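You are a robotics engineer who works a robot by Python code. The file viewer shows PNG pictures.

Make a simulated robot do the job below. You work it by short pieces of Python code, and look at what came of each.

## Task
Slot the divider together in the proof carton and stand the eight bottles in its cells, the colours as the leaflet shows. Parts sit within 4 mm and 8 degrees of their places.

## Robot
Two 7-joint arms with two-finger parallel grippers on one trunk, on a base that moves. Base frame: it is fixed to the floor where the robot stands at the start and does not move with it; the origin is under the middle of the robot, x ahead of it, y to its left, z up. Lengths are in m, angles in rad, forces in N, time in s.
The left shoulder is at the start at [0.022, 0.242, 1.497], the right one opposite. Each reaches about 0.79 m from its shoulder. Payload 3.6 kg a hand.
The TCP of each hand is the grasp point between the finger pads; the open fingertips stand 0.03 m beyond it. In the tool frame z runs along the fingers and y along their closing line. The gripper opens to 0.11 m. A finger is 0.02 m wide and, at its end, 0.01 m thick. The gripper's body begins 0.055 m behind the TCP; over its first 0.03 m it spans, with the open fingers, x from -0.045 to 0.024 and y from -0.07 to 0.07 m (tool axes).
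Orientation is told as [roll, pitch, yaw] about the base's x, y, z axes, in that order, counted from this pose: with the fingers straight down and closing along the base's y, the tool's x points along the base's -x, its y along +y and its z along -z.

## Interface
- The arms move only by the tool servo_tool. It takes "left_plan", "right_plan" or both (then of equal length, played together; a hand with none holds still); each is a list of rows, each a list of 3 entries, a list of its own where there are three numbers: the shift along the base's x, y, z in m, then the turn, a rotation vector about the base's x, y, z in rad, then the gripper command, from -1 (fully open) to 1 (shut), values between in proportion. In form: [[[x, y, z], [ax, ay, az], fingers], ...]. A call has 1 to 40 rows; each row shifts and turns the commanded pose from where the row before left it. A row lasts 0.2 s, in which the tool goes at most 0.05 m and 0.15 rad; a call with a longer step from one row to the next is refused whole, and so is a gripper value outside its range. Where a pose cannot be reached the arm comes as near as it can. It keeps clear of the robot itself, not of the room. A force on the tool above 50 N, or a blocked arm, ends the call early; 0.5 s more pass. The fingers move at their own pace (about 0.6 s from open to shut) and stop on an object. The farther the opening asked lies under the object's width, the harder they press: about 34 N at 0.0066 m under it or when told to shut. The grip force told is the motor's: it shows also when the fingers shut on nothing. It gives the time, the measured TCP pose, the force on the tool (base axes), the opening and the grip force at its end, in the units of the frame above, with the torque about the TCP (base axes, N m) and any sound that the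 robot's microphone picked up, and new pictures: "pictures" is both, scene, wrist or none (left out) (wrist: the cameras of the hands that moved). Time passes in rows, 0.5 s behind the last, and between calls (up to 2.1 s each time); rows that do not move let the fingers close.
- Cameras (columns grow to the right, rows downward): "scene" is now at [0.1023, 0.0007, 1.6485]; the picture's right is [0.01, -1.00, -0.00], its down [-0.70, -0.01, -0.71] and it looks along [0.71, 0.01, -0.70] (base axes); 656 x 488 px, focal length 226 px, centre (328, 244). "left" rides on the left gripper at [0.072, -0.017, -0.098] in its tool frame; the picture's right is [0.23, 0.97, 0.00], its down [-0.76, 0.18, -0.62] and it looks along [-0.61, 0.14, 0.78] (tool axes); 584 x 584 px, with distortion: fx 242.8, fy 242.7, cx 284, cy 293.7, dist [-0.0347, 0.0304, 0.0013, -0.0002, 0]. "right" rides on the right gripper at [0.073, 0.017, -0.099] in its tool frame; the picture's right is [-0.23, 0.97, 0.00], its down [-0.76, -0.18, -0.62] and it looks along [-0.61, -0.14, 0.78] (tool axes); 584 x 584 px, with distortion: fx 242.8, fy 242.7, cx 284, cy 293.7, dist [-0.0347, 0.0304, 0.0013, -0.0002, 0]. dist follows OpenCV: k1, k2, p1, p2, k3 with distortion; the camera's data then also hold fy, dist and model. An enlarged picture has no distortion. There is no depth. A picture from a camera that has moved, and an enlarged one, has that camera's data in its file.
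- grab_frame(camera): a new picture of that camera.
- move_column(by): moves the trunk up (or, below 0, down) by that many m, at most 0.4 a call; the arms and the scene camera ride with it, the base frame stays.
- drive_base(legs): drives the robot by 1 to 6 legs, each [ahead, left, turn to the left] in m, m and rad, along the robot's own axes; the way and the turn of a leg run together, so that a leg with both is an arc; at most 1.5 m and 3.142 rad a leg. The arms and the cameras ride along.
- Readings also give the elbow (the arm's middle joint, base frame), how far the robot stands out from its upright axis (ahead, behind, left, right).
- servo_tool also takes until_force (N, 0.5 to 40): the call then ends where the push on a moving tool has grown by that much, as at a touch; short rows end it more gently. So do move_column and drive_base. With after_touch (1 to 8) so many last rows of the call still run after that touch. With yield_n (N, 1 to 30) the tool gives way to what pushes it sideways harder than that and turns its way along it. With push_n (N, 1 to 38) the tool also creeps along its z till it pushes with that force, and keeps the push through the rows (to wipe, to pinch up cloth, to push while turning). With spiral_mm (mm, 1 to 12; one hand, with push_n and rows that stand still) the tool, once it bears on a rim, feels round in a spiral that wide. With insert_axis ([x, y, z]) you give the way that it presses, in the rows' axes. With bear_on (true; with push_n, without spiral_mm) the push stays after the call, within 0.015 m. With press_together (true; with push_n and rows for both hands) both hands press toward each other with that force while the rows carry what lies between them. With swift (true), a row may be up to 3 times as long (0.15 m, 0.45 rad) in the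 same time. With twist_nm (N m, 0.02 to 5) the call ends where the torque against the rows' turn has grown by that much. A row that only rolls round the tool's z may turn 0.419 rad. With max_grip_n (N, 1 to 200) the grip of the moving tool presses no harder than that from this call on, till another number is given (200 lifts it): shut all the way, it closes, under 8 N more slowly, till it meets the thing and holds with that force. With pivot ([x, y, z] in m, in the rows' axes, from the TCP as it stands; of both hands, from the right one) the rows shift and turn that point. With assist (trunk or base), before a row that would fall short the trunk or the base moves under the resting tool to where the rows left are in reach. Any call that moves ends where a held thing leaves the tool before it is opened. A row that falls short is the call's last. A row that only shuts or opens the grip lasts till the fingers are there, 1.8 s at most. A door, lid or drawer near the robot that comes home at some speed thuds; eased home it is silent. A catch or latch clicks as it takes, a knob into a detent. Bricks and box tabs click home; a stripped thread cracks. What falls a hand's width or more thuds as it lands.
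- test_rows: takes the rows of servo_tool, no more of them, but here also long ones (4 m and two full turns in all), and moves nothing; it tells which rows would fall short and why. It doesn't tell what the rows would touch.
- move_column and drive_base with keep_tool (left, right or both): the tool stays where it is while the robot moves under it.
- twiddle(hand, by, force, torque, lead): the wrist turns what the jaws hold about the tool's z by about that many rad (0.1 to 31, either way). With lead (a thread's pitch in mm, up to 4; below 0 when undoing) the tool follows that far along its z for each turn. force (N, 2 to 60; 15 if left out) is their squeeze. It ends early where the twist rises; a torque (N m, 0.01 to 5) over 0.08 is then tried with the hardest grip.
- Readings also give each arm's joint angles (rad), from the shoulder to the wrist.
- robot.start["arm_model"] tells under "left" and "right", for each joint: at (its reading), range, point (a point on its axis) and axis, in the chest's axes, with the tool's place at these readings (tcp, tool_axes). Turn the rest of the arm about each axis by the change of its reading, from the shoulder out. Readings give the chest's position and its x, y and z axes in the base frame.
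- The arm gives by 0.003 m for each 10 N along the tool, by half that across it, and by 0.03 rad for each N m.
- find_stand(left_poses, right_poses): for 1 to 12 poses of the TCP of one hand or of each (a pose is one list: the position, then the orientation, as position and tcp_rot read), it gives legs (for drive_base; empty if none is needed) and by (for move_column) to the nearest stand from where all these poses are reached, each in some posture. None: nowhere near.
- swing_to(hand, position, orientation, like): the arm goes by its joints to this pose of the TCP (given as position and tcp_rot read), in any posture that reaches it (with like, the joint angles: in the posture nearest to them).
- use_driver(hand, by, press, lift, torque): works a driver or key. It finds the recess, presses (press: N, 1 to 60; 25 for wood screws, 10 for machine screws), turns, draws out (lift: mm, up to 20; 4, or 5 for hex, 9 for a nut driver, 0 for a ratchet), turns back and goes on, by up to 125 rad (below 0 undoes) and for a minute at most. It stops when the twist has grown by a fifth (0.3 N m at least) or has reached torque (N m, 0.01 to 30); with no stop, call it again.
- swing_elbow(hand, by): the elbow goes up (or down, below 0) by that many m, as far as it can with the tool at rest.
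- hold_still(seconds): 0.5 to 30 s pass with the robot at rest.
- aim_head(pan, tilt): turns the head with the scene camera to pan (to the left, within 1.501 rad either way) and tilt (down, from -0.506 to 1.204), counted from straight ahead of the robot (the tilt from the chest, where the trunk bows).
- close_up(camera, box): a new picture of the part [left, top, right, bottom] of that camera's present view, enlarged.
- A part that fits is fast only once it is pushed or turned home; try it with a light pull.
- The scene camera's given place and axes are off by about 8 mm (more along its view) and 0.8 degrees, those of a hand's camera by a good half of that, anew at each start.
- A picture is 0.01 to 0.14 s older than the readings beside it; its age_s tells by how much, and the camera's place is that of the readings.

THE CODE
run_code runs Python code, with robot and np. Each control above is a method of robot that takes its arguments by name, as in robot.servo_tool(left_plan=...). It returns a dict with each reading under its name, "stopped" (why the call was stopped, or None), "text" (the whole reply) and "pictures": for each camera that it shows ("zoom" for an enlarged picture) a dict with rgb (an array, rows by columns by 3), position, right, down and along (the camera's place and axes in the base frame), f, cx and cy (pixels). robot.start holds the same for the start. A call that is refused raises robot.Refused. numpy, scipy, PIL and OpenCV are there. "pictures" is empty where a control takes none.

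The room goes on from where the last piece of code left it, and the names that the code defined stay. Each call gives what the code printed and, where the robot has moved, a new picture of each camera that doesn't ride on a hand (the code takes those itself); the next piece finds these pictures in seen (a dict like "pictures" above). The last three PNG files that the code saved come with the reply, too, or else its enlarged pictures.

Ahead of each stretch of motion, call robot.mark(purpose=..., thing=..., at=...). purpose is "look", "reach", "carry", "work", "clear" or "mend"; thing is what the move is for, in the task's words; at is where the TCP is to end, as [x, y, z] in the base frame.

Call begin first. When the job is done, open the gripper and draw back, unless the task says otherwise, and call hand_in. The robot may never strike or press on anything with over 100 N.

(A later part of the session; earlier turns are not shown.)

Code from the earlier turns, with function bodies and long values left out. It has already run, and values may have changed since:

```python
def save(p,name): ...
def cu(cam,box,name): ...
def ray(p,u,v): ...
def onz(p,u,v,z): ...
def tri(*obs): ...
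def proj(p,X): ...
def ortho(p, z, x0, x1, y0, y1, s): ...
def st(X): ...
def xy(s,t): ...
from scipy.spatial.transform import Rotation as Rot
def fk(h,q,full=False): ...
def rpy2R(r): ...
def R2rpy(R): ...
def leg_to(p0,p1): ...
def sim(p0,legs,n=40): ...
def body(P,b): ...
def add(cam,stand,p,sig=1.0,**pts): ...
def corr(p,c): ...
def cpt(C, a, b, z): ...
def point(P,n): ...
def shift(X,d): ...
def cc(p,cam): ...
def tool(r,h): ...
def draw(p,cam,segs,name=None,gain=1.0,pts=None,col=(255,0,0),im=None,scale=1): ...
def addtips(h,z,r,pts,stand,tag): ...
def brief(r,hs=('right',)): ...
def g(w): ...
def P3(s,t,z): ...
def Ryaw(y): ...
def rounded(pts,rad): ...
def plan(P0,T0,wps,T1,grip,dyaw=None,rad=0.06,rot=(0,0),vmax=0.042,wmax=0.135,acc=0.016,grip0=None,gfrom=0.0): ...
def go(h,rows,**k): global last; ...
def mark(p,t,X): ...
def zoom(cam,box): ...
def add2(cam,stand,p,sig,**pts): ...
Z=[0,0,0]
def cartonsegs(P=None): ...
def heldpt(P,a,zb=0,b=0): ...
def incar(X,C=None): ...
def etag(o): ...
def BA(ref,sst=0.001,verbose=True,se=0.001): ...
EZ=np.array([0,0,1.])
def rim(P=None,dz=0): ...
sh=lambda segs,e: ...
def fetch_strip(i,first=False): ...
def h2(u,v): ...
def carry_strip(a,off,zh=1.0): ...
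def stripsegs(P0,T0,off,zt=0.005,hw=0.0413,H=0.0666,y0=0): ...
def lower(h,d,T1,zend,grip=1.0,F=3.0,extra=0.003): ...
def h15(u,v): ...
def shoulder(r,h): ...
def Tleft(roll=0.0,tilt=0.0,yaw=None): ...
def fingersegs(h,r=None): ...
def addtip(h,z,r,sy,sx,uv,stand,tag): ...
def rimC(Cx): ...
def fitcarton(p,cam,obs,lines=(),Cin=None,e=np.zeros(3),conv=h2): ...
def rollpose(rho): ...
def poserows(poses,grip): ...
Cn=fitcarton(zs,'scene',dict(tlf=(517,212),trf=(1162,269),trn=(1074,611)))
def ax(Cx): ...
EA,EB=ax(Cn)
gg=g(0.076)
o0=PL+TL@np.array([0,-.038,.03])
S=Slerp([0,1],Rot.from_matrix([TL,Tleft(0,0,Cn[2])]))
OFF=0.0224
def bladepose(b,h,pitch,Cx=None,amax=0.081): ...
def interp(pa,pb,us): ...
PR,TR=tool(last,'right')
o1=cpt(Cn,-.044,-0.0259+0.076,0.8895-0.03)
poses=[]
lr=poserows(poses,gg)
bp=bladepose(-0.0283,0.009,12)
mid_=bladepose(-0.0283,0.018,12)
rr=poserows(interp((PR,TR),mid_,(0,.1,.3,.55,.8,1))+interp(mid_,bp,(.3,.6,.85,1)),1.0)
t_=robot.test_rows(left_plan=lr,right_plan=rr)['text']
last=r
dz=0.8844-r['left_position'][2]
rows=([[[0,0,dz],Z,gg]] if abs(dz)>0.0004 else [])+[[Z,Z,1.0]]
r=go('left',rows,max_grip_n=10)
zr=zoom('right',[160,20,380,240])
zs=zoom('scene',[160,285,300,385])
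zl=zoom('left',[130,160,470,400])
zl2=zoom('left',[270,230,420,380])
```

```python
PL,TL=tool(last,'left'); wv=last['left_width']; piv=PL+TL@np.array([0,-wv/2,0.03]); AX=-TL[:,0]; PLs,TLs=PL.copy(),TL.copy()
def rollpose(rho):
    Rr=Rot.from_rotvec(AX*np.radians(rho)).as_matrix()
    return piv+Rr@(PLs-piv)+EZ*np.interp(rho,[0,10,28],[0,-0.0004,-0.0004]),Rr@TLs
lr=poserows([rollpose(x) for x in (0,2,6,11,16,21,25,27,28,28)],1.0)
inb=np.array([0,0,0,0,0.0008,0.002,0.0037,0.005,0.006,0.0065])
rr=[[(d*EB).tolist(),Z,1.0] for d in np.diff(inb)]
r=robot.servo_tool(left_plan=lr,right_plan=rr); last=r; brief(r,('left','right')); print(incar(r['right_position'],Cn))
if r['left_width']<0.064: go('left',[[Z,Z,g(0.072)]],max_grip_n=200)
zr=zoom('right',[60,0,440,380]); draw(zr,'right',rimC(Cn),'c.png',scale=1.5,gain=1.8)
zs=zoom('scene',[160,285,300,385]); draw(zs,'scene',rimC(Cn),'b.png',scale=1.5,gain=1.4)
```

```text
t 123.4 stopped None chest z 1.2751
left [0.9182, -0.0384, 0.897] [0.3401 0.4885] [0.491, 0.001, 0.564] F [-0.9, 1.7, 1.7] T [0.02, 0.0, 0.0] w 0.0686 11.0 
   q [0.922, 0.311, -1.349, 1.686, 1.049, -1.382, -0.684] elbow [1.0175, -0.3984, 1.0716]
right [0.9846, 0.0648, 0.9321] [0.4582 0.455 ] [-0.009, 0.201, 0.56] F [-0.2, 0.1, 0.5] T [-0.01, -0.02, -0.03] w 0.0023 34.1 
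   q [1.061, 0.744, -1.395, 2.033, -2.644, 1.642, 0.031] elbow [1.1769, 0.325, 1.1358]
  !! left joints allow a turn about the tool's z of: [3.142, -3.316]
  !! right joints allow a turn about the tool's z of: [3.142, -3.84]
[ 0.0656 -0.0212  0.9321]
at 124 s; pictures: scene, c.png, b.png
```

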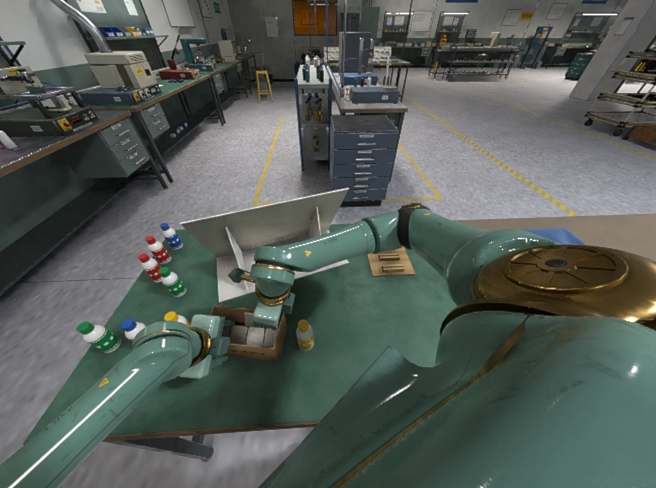

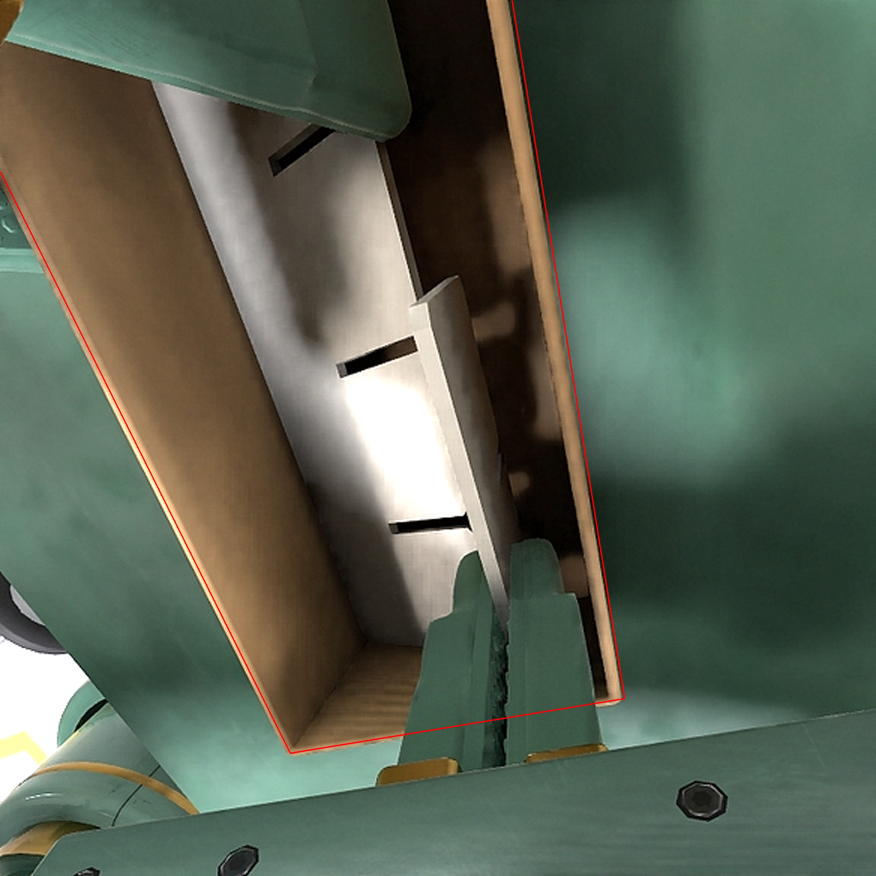

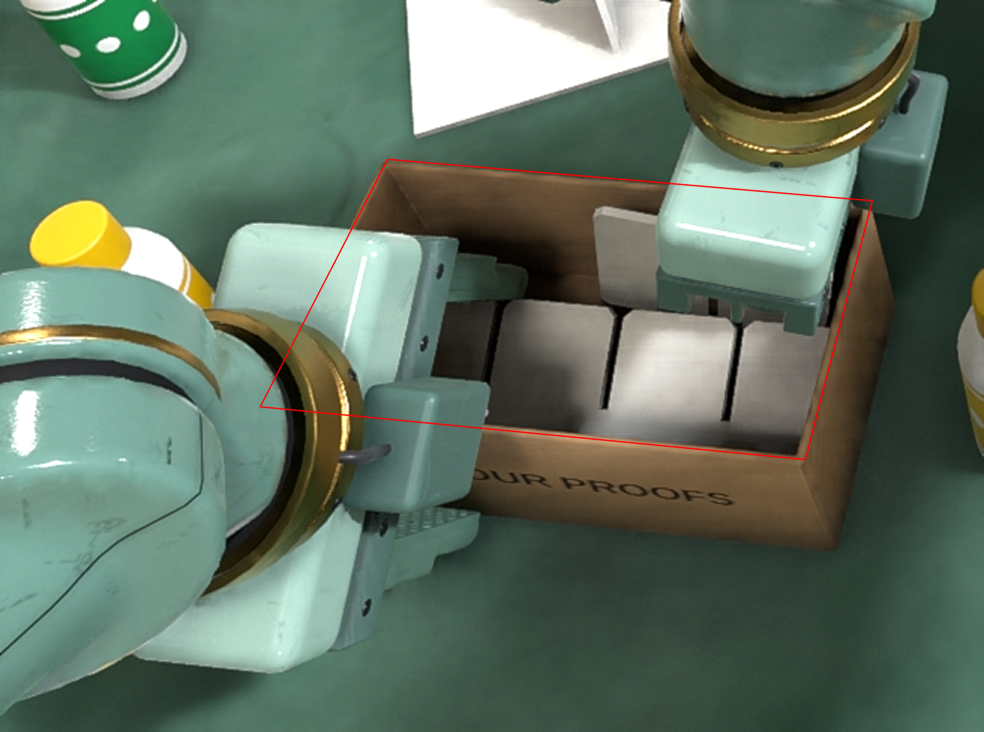

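```python
PL,TL=tool(last,'left')
r=robot.servo_tool(right_plan=[[(-0.003*EZ).tolist(),Z,1.0],[(0.0008*EB-0.003*EZ).tolist(),Z,1.0],[(0.0008*EB).tolist(),Z,1.0]]); last=r; brief(r,('left','right'))
gl=g(0.074)
r=go('left',[[(0.0027*TL[:,1]+0.001*EZ).tolist(),Z,gl]],max_grip_n=200)
zr=zoom('right',[60,0,440,380]); draw(zr,'right',rimC(Cn),'a.png',scale=1.5,gain=1.8)
dd=lambda t:0.003*np.sin(np.radians(t))+0.066*np.cos(np.radians(t)); hf=lambda t:0.066*np.sin(np.radians(t))
ts=[29,32,36,40,43]
rr=[[((dd(a_)-dd(b_))*EB+(hf(b_)-hf(a_))*1.12*EZ).tolist(),Z,1.0] for a_,b_ in zip(ts,ts[1:])]
r=go('right',rr); print(incar(r['right_position'],Cn))
zr=zoom('right',[60,0,440,380]); draw(zr,'right',rimC(Cn),'c.png',scale=1.5,gain=1.8)
zs=zoom('scene',[160,285,300,385]); draw(zs,'scene',rimC(Cn),'b.png',scale=1.5,gain=1.4)
```

```text
t 127.0 stopped None chest z 1.2751
left [0.9182, -0.0384, 0.8969] [0.3401 0.4885] [0.491, 0.001, 0.564] F [-2.3, 1.3, 3.0] T [-0.03, 0.04, 0.03] w 0.0686 10.0 
   q [0.922, 0.311, -1.349, 1.686, 1.049, -1.384, -0.684] elbow [1.0175, -0.3984, 1.0716]
right [0.9834, 0.0636, 0.9248] [0.4565 0.4551] [-0.009, 0.201, 0.56] F [-0.5, 0.1, -0.1] T [0.03, 0.01, 0.02] w 0.0023 33.9 
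   q [1.049, 0.738, -1.4, 2.023, -2.653, 1.63, 0.037] elbow [1.1738, 0.3248, 1.1351]
  !! right joints allow a turn about the tool's z of: [3.142, -3.84]
t 127.8 stopped None chest z 1.2751
left [0.9175, -0.0358, 0.8986] [0.3413 0.4861] [0.49, -0.001, 0.563] F [0.9, -0.6, -0.6] T [-0.02, 0.01, -0.01] w 0.0735 0.4 
   q [0.927, 0.304, -1.347, 1.679, 1.056, -1.388, -0.684] elbow [1.0188, -0.3935, 1.074]
  !! left joints allow a turn about the tool's z of: [3.142, -3.316]
t 129.1 stopped None chest z 1.2751
right [0.9878, 0.0553, 0.9402] [0.4543 0.4642] [-0.007, 0.202, 0.567] F [0.8, -0.4, -1.0] T [-0.01, 0.01, 0.0] w 0.0023 34.3 
   q [1.077, 0.731, -1.401, 2.065, -2.656, 1.676, 0.054] elbow [1.1716, 0.3247, 1.1417]
  !! right joints allow a turn about the tool's z of: [3.142, -3.84]
[ 0.0632 -0.0115  0.9402]
at 129 s; pictures: scene, a.png, c.png, b.png
```

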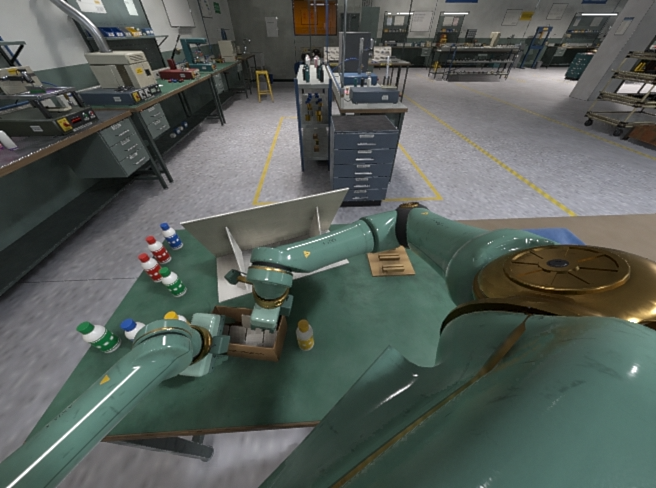

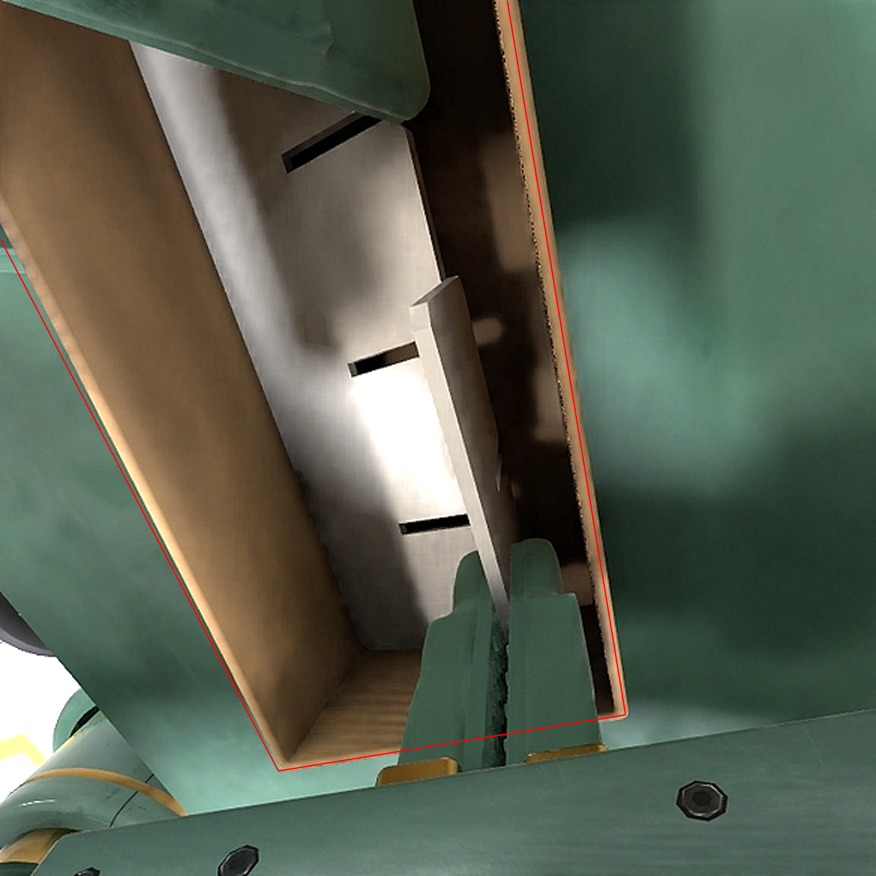

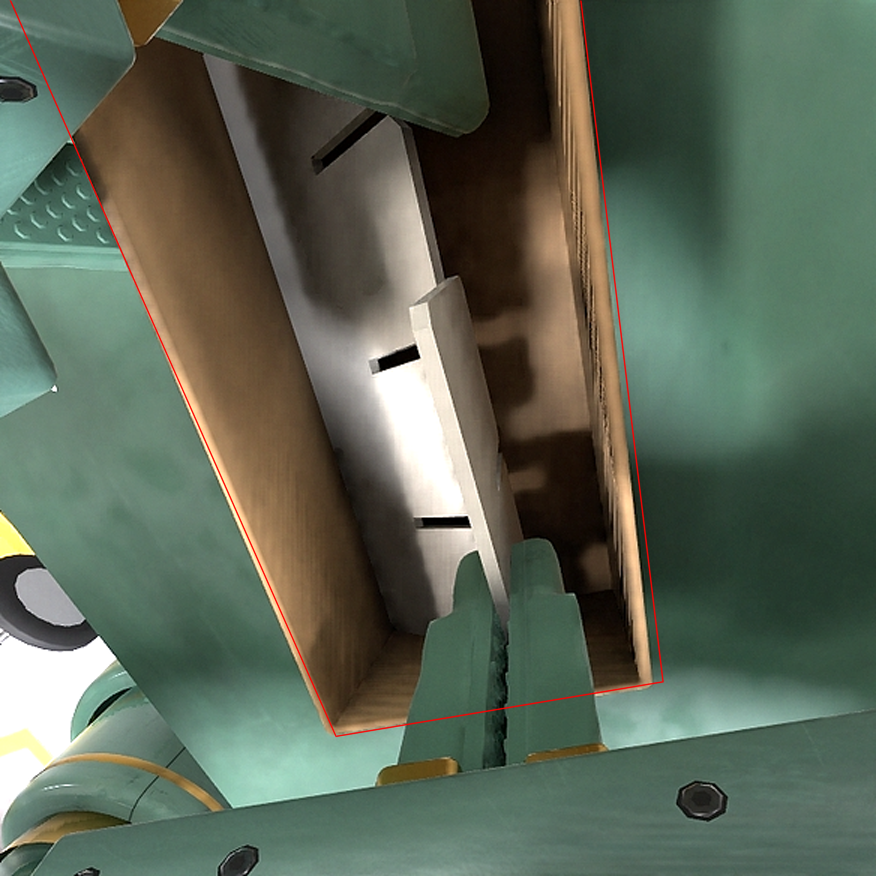

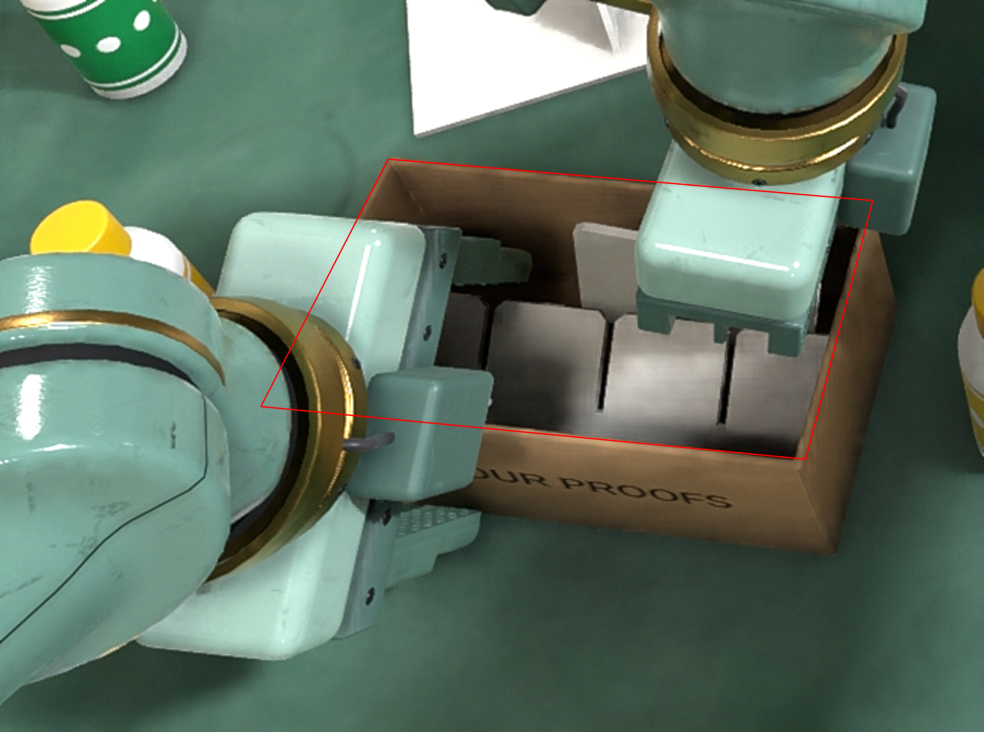

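```python
Cn=fitcarton(zs,'scene',dict(tlf=(387,160),trn=(805,462),brn=(836,553)),conv=h15); EA,EB=ax(Cn)
ts=[41,44,49,54,59,62.5,64]
rr=[[((dd(a_)-dd(b_))*EB+(hf(b_)-hf(a_))*EZ).tolist(),Z,1.0] for a_,b_ in zip(ts,ts[1:])]
r=go('right',rr); print(incar(r['right_position'],Cn))
PL,TL=tool(last,'left'); TH=Tleft(0,np.radians(20),Cn[2]); GL=cpt(Cn,-0.067,0.0424-0.028,0.854+0.043+0.0282)
pre=GL+EZ*0.04
p1=(PL-0.035*TL[:,2]+0.01*EZ,TL); p2=(cpt(Cn,-0.058,0.04,0.975),Tleft(-0.2,np.radians(10),Cn[2]))
poses=interp((PL,TL),p1,(0,.15,.5,1))+interp(p1,p2,(.33,.66,1))+interp(p2,(pre,TH),(.3,.6,.85,1))
lr=poserows(poses,[gl]*5+[g(0.019)]*5)
for P_,T_ in poses: print(incar(P_+T_@[0,.037,.03],Cn),incar(P_+T_@[0,-.037,.03],Cn))
t_=robot.test_rows(left_plan=lr)['text']; print(t_)
zr=zoom('right',[60,0,440,380]); draw(zr,'right',rimC(Cn),'c.png',scale=1.5,gain=1.8)
```

```text
carton [-0.0009 -0.0131] dyaw -0.0461 res 1.62
t 130.4 stopped None chest z 1.2751
right [1.0003, 0.0397, 0.9565] [0.4534 0.4842] [-0.005, 0.204, 0.566] F [0.0, 0.1, -0.1] T [-0.03, -0.02, 0.01] w 0.0023 34.1 
   q [1.107, 0.705, -1.41, 2.126, -2.676, 1.742, 0.101] elbow [1.1601, 0.3218, 1.1436]
  !! right joints allow a turn about the tool's z of: [2.967, -4.014]
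[0.0654 0.0069 0.9565]
[-0.0451 -0.02    0.8898] [-0.0449  0.0453  0.8549]
[-0.0451 -0.0175  0.8959] [-0.0449  0.0477  0.861 ]
[-0.0451 -0.0117  0.9102] [-0.0449  0.0535  0.8753]
[-0.0451 -0.0035  0.9307] [-0.0448  0.0618  0.8958]
[-0.0483 -0.0035  0.9379] [-0.0469  0.0648  0.9095]
[-0.0513 -0.0031  0.9454] [-0.0491  0.0676  0.9237]
[-0.0542 -0.0022  0.9533] [-0.0516  0.0703  0.9388]
[-0.055  -0.0085  0.9482] [-0.053   0.0648  0.9381]
[-0.0558 -0.0146  0.9433] [-0.0545  0.0591  0.9375]
[-0.0564 -0.0196  0.9393] [-0.0559  0.0543  0.9372]
[-0.0567 -0.0226  0.937 ] [-0.0567  0.0514  0.937 ]
every row is in reach
at 130 s; pictures: scene, c.png
```

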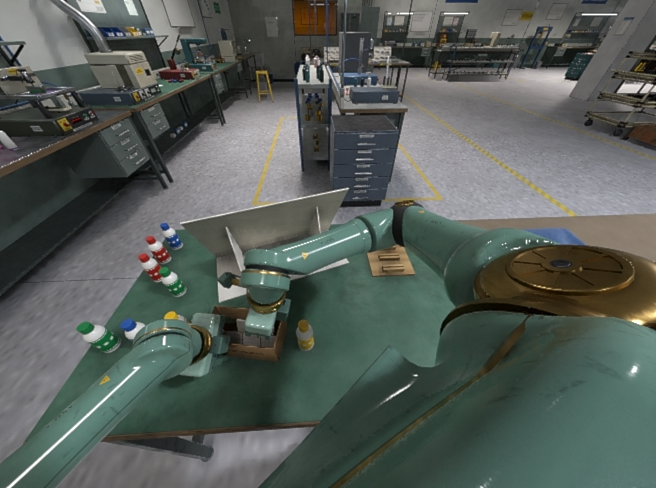

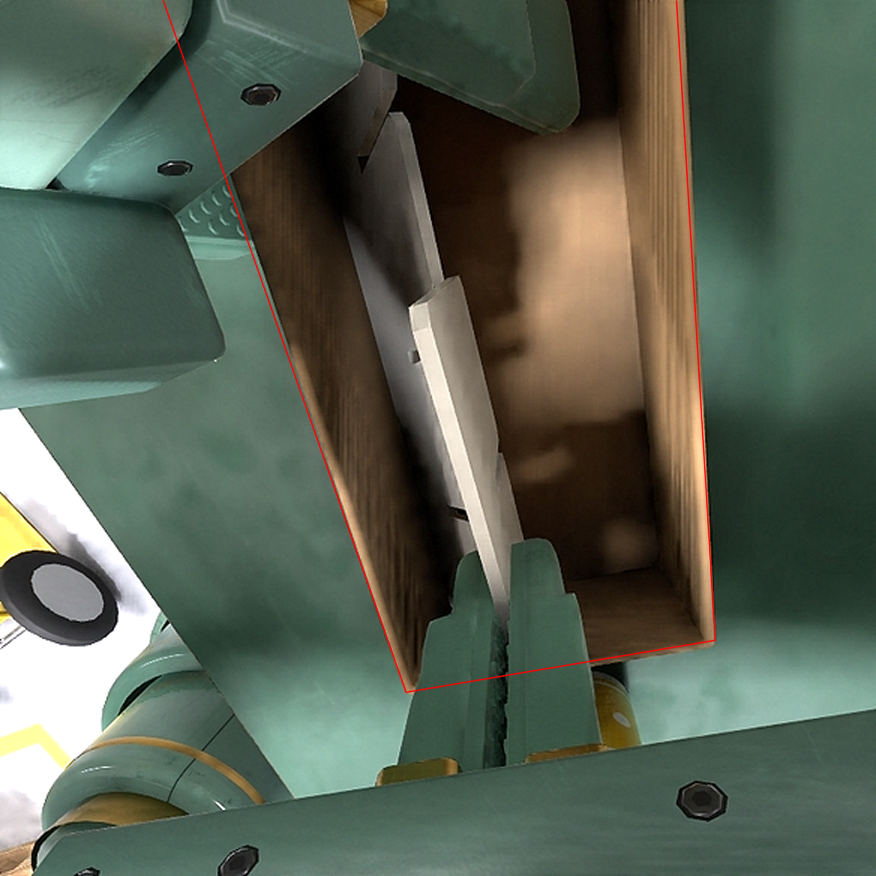

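```python
GL=cpt(Cn,-0.067,0.0424-0.0295,0.854+0.042+0.0282); pre=GL+EZ*0.036
poses=interp((PL,TL),p1,(0,.15,.5,1))+interp(p1,p2,(.33,.66,1))+interp(p2,(pre,TH),(.3,.6,.85,1))
gl2=g(0.020); lr=poserows(poses,[gl]*6+[gl2]*4)
mark('mend','long divider strip',GL)
r=go('left',lr); print(incar(r['left_position'],Cn),incar(pre,Cn))
zl=zoom('left',[130,100,450,400]); draw(zl,'left',rimC(Cn),'a.png',scale=1.5,gain=1.8)
zr=zoom('right',[60,0,440,380]); draw(zr,'right',rimC(Cn),'c.png',scale=1.5,gain=1.8)
zs=zoom('scene',[160,285,300,385]); draw(zs,'scene',rimC(Cn),'b.png',scale=1.5,gain=1.4)
```

```text
t 132.8 stopped None chest z 1.2751
left [0.8914, -0.0368, 0.9609] [0.3211 0.4695] [0.004, -0.351, 0.554] F [-1.0, 0.1, 1.1] T [-0.01, 0.03, 0.02] w 0.02 0.0 
   q [1.215, 0.093, -1.279, 1.131, 2.019, -1.873, -0.845] elbow [0.9798, -0.3215, 1.1467]
  !! left joints allow a turn about the tool's z of: [2.269, -4.363]
[-0.0675  0.0139  0.9609] [-0.067   0.0129  0.9602]
at 133 s; pictures: scene, a.png, c.png, b.png
```

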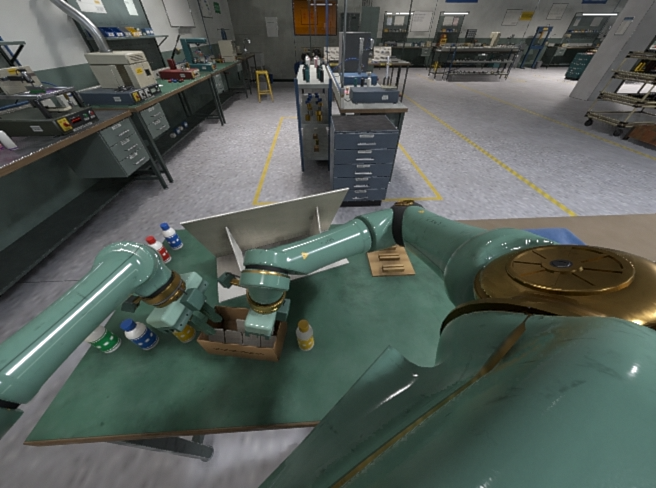

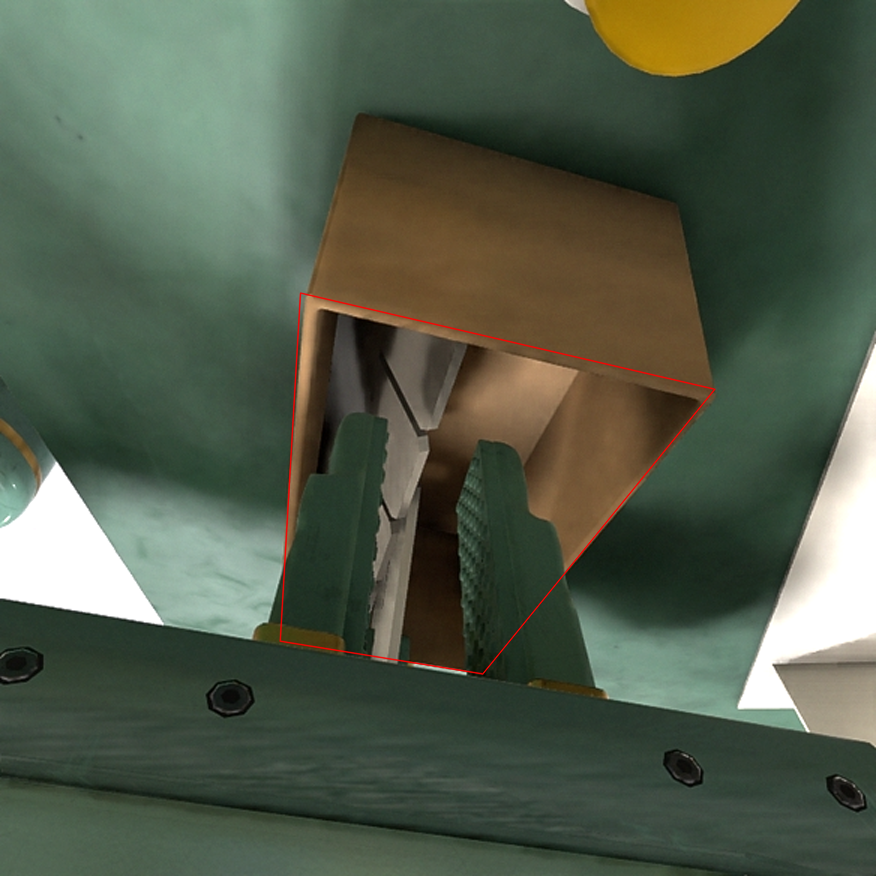

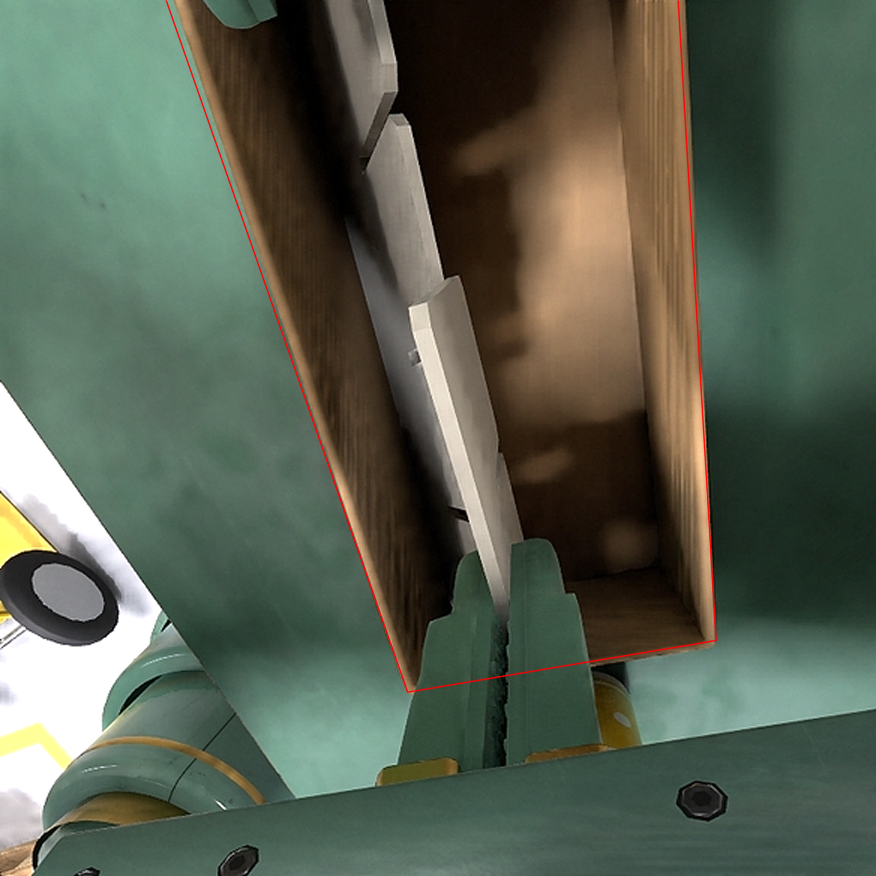

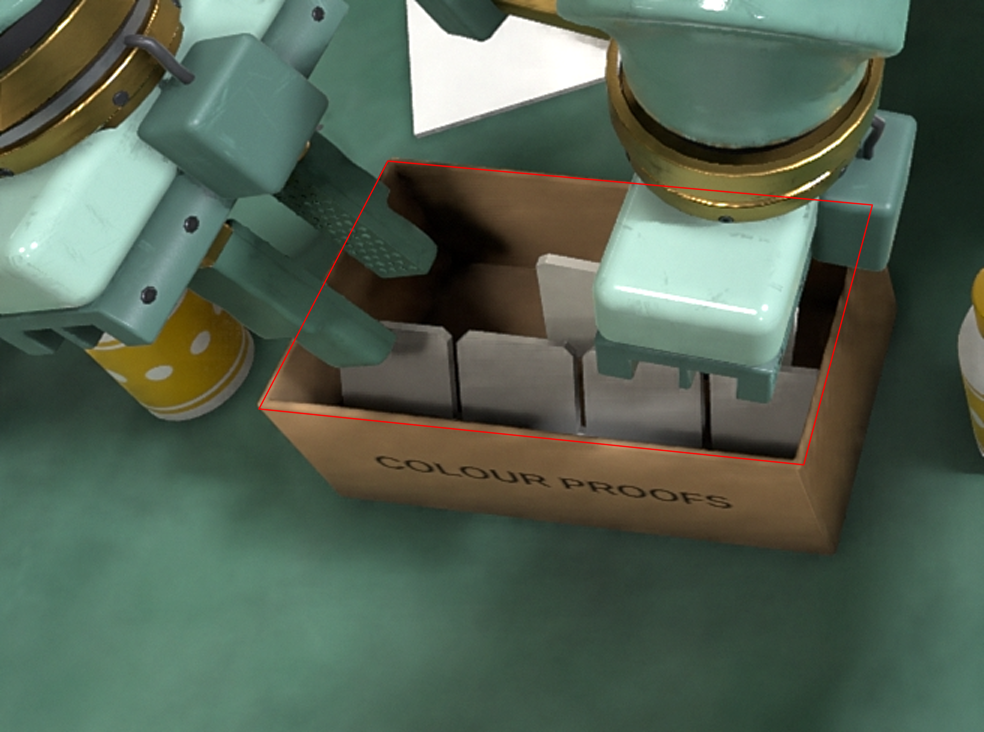

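```python
Cn=fitcarton(zs,'scene',dict(tlf=(387,160),tln=(258,406),trn=(805,462)),conv=h15); EA,EB=ax(Cn)
PL,TL=tool(last,'left'); TH=Tleft(0,np.radians(20),Cn[2]); GL=cpt(Cn,-0.067,0.0133,0.9242)
rows=plan(PL,TL,[GL],TH,gl2,vmax=0.012,acc=0.005)+[[[0,0,.002],Z,g(.016)],[[0,0,.002],Z,g(.012)],[[0,0,.002],Z,g(.007)],[[0,0,.0015],Z,1.0]]
r=go('left',rows); print(incar(r['left_position'],Cn))
zl=zoom('left',[130,100,450,400]); draw(zl,'left',rimC(Cn),'a.png',scale=1.5,gain=1.8)
zr=zoom('right',[60,0,440,380]); draw(zr,'right',rimC(Cn),'c.png',scale=2,gain=1.8)
zs=zoom('scene',[180,290,300,380]); draw(zs,'scene',rimC(Cn),'b.png',scale=2,gain=1.4)
```

```text
carton [-0.001  -0.0137] dyaw -0.044 res 0.79
t 135.4 stopped None chest z 1.2751
left [0.8913, -0.0341, 0.9314] [0.3228 0.4675] [-0.002, -0.342, 0.566] F [-0.5, -0.2, 0.6] T [0.03, -0.02, 0.0] w 0.0017 33.9 
   q [1.168, 0.068, -1.283, 1.07, 1.948, -1.824, -0.902] elbow [0.984, -0.3167, 1.1354]
  !! left joints allow a turn about the tool's z of: [2.094, -4.363]
[-0.066   0.012   0.9314]
at 135 s; pictures: scene, a.png, c.png, b.png
```

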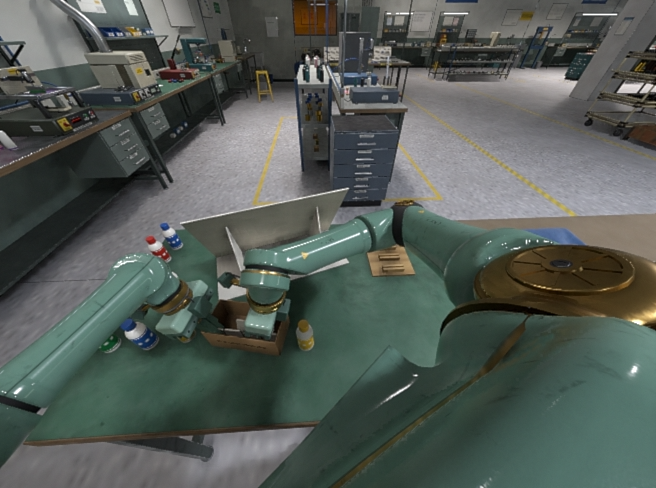

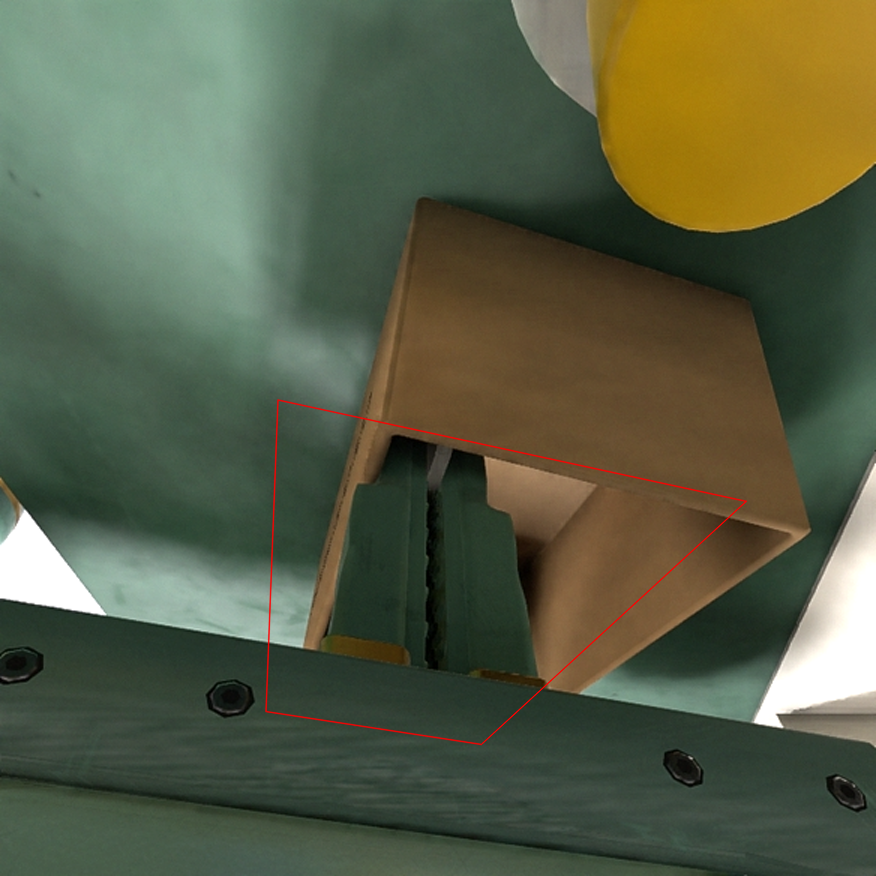

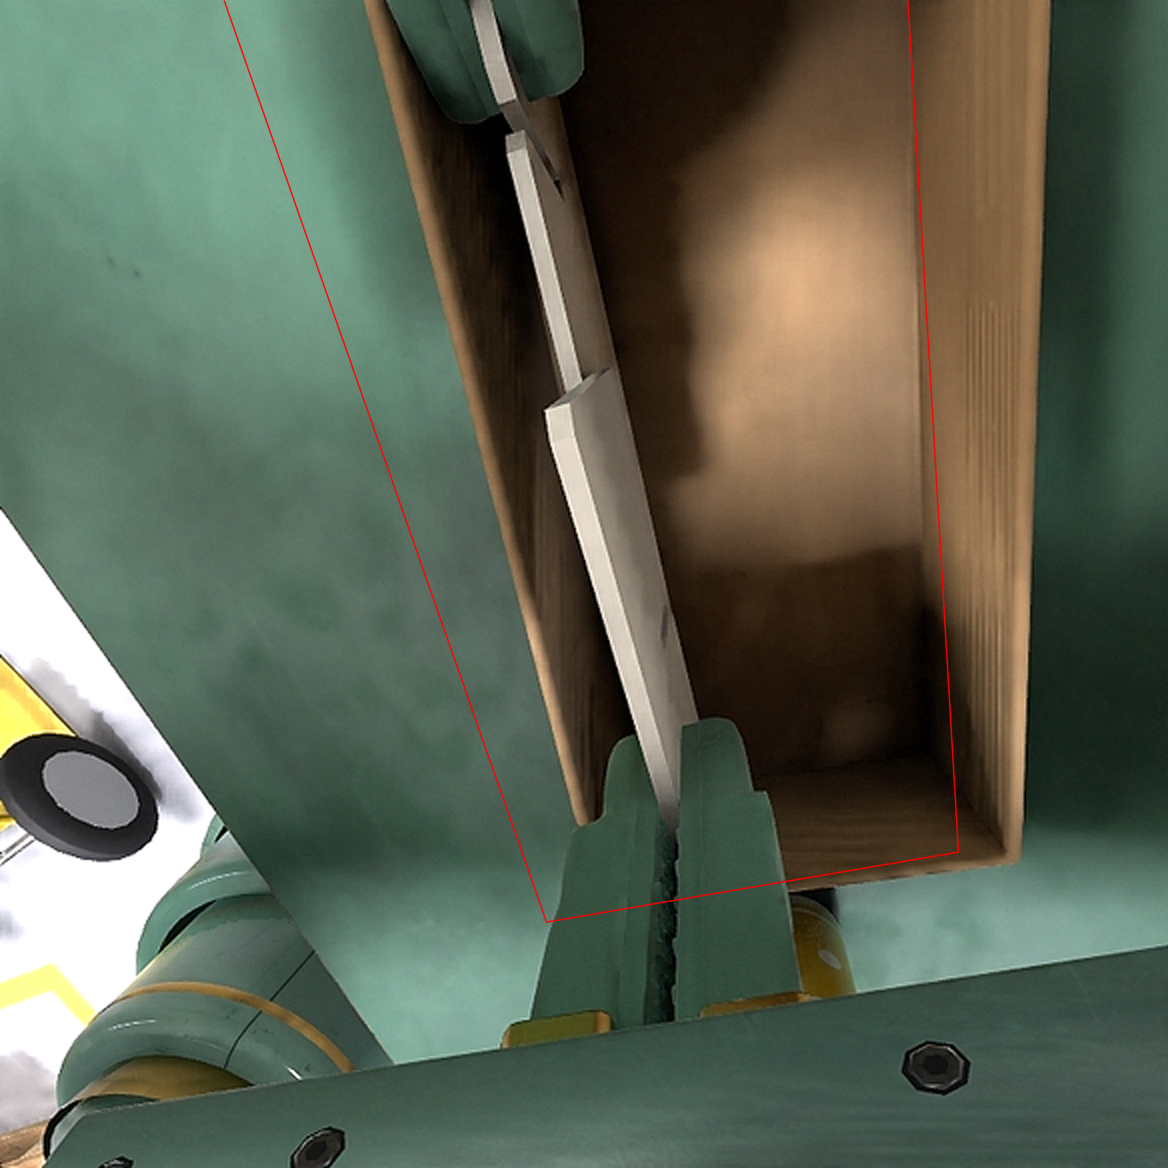

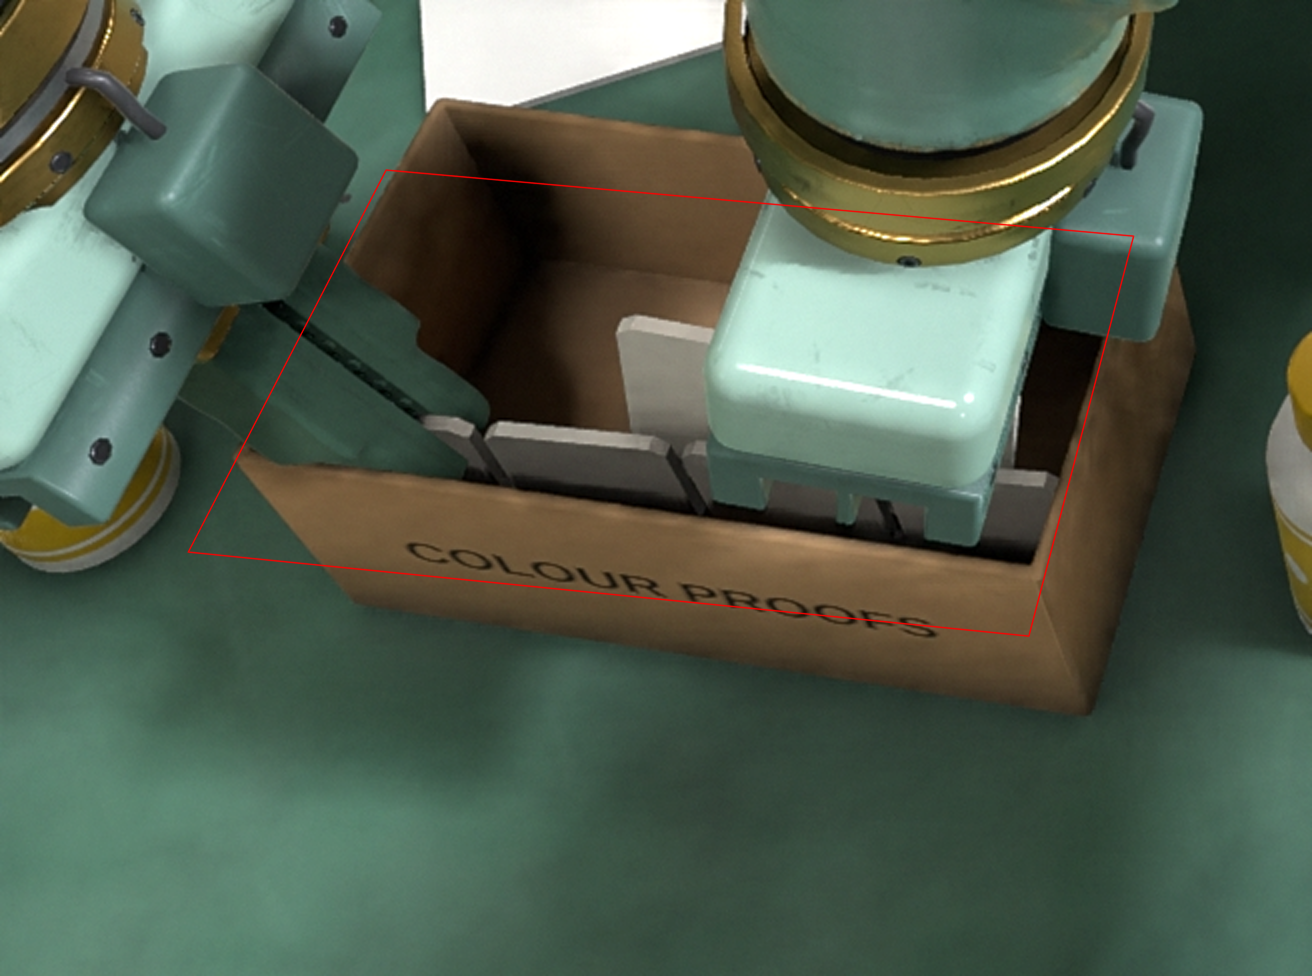

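```python
Cn=fitcarton(zs,'scene',dict(tlf=(440,97),tln=(233,458),trn=(1037,573))); EA,EB=ax(Cn)
PL,TL=tool(last,'left'); PR,TR=tool(last,'right'); qs=cc(zs,'scene')
def onplane(p,u,v,P,n): o,d=ray(p,u,v); return o+d*((P-o)@n)/(d@n)
print([incar(onplane(qs,*h2(*uv),PL,TL[:,1]),Cn) for uv in [(499,427),(657,441),(1046,478)]])
print(incar(tri((qs,*h2(499,427)),(cc(zr,'right'),*h2(515,150)))[0],Cn),incar(PL,Cn),incar(PR,Cn))
hov=cpt(Cn,0.0437,-OFF,1.002)
rr=plan(PR,TR,[PR-0.003*EB+0.062*EZ,hov+[0,0,0.012],hov],Ryaw(Cn[2]+np.pi/2),1.0,dyaw=Cn[2]+np.pi/2-0.566,rot=(0.05,0.004),rad=0.008,vmax=0.025,acc=0.008)
tgtL=cpt(Cn,incar(PL,Cn)[0],0.0,PL[2]+0.002); TL1=Rot.from_rotvec([0,0,Cn[2]-last['left_tcp_rot'][2]]).as_matrix()@TL
lr=[[Z,Z,1.0]]*5+[[[0,0,0.002],Z,1.0]]+poserows(interp((PL+0.002*EZ,TL),(tgtL,TL1),(0,.1,.35,.65,.9,1)),1.0)
lr+=[[Z,Z,1.0]]*(len(rr)-len(lr))
t_=robot.test_rows(left_plan=lr+[[Z,Z,1.0]]*2,right_plan=rr+[[[0,0,-.04],Z,1.0]]*2)['text']; print(len(rr),t_)
```

```text
carton [ 0.0008 -0.0299] dyaw -0.0899 res 1.33
[array([-0.037 ,  0.0299,  0.9188]), array([-0.0018,  0.0282,  0.9191]), array([0.0833, 0.0239, 0.9185])]
[-0.0365  0.0294  0.9178] [-0.0657  0.0313  0.9314] [0.0653 0.0211 0.9568]
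17 every row is in reach
at 135 s; pictures: scene
```

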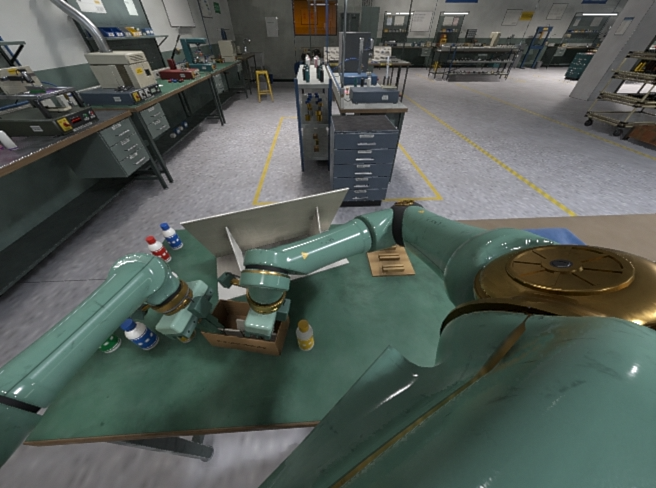

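```python
tgtL=cpt(Cn,incar(PL,Cn)[0]-0.0015,0.0,PL[2]+0.0015)
d1=0.0015*EZ-0.002*EB-0.001*EA
lr=[[Z,Z,1.0]]*5+[[d1.tolist(),Z,1.0]]+poserows(interp((PL+d1,TL),(tgtL,TL1),(0,.13,.38,.65,.9,1)),1.0)
lr+=[[Z,Z,1.0]]*(len(rr)-len(lr))
mark('mend','long divider strip',tgtL)
r=robot.servo_tool(left_plan=lr,right_plan=rr); last=r; brief(r,('left','right')); print(incar(r['left_position'],Cn),incar(r['right_position'],Cn),Cn[2])
def midsegs(Cx,z=0.9188): return [(cpt(Cx,-.082,0,z),cpt(Cx,.082,0,z))]+[(cpt(Cx,a,-.004,z),cpt(Cx,a,.004,z)) for a in (-.0437,0,.0437)]
zr=zoom('right',[150,60,490,400]); draw(zr,'right',rimC(Cn)+midsegs(Cn),'c.png',scale=2,gain=1.6)
zs=zoom('scene',[185,275,305,365]); draw(zs,'scene',rimC(Cn)+midsegs(Cn),'b.png',scale=2,gain=1.4)
```

```text
t 139.5 stopped None chest z 1.2744
left [0.8734, -0.0084, 0.9333] [0.3264 0.4363] [0.0, -0.351, 0.516] F [-0.2, -0.2, -0.6] T [-0.02, -0.03, 0.02] w 0.0017 34.6 
   q [1.213, -0.089, -1.251, 0.784, 1.948, -1.84, -1.066] elbow [0.9951, -0.2658, 1.1493]
right [0.9597, 0.0645, 1.0018] [0.4393 0.4387] [0.002, 0.0, 2.085] F [0.6, -0.9, 0.1] T [-0.01, 0.01, -0.04] w 0.0023 34.3 
   q [1.525, 0.628, -1.67, 1.902, -2.257, 1.728, -1.504] elbow [1.1121, 0.3072, 1.2344]
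  !! left joints allow a turn about the tool's z of: [1.92, -4.189]
  !! right joints allow a turn about the tool's z of: [4.887, -1.571]
[-0.0686  0.0001  0.9333] [ 0.0424 -0.0207  1.0018] 0.5158203174258381
at 140 s; pictures: scene, c.png, b.png
```

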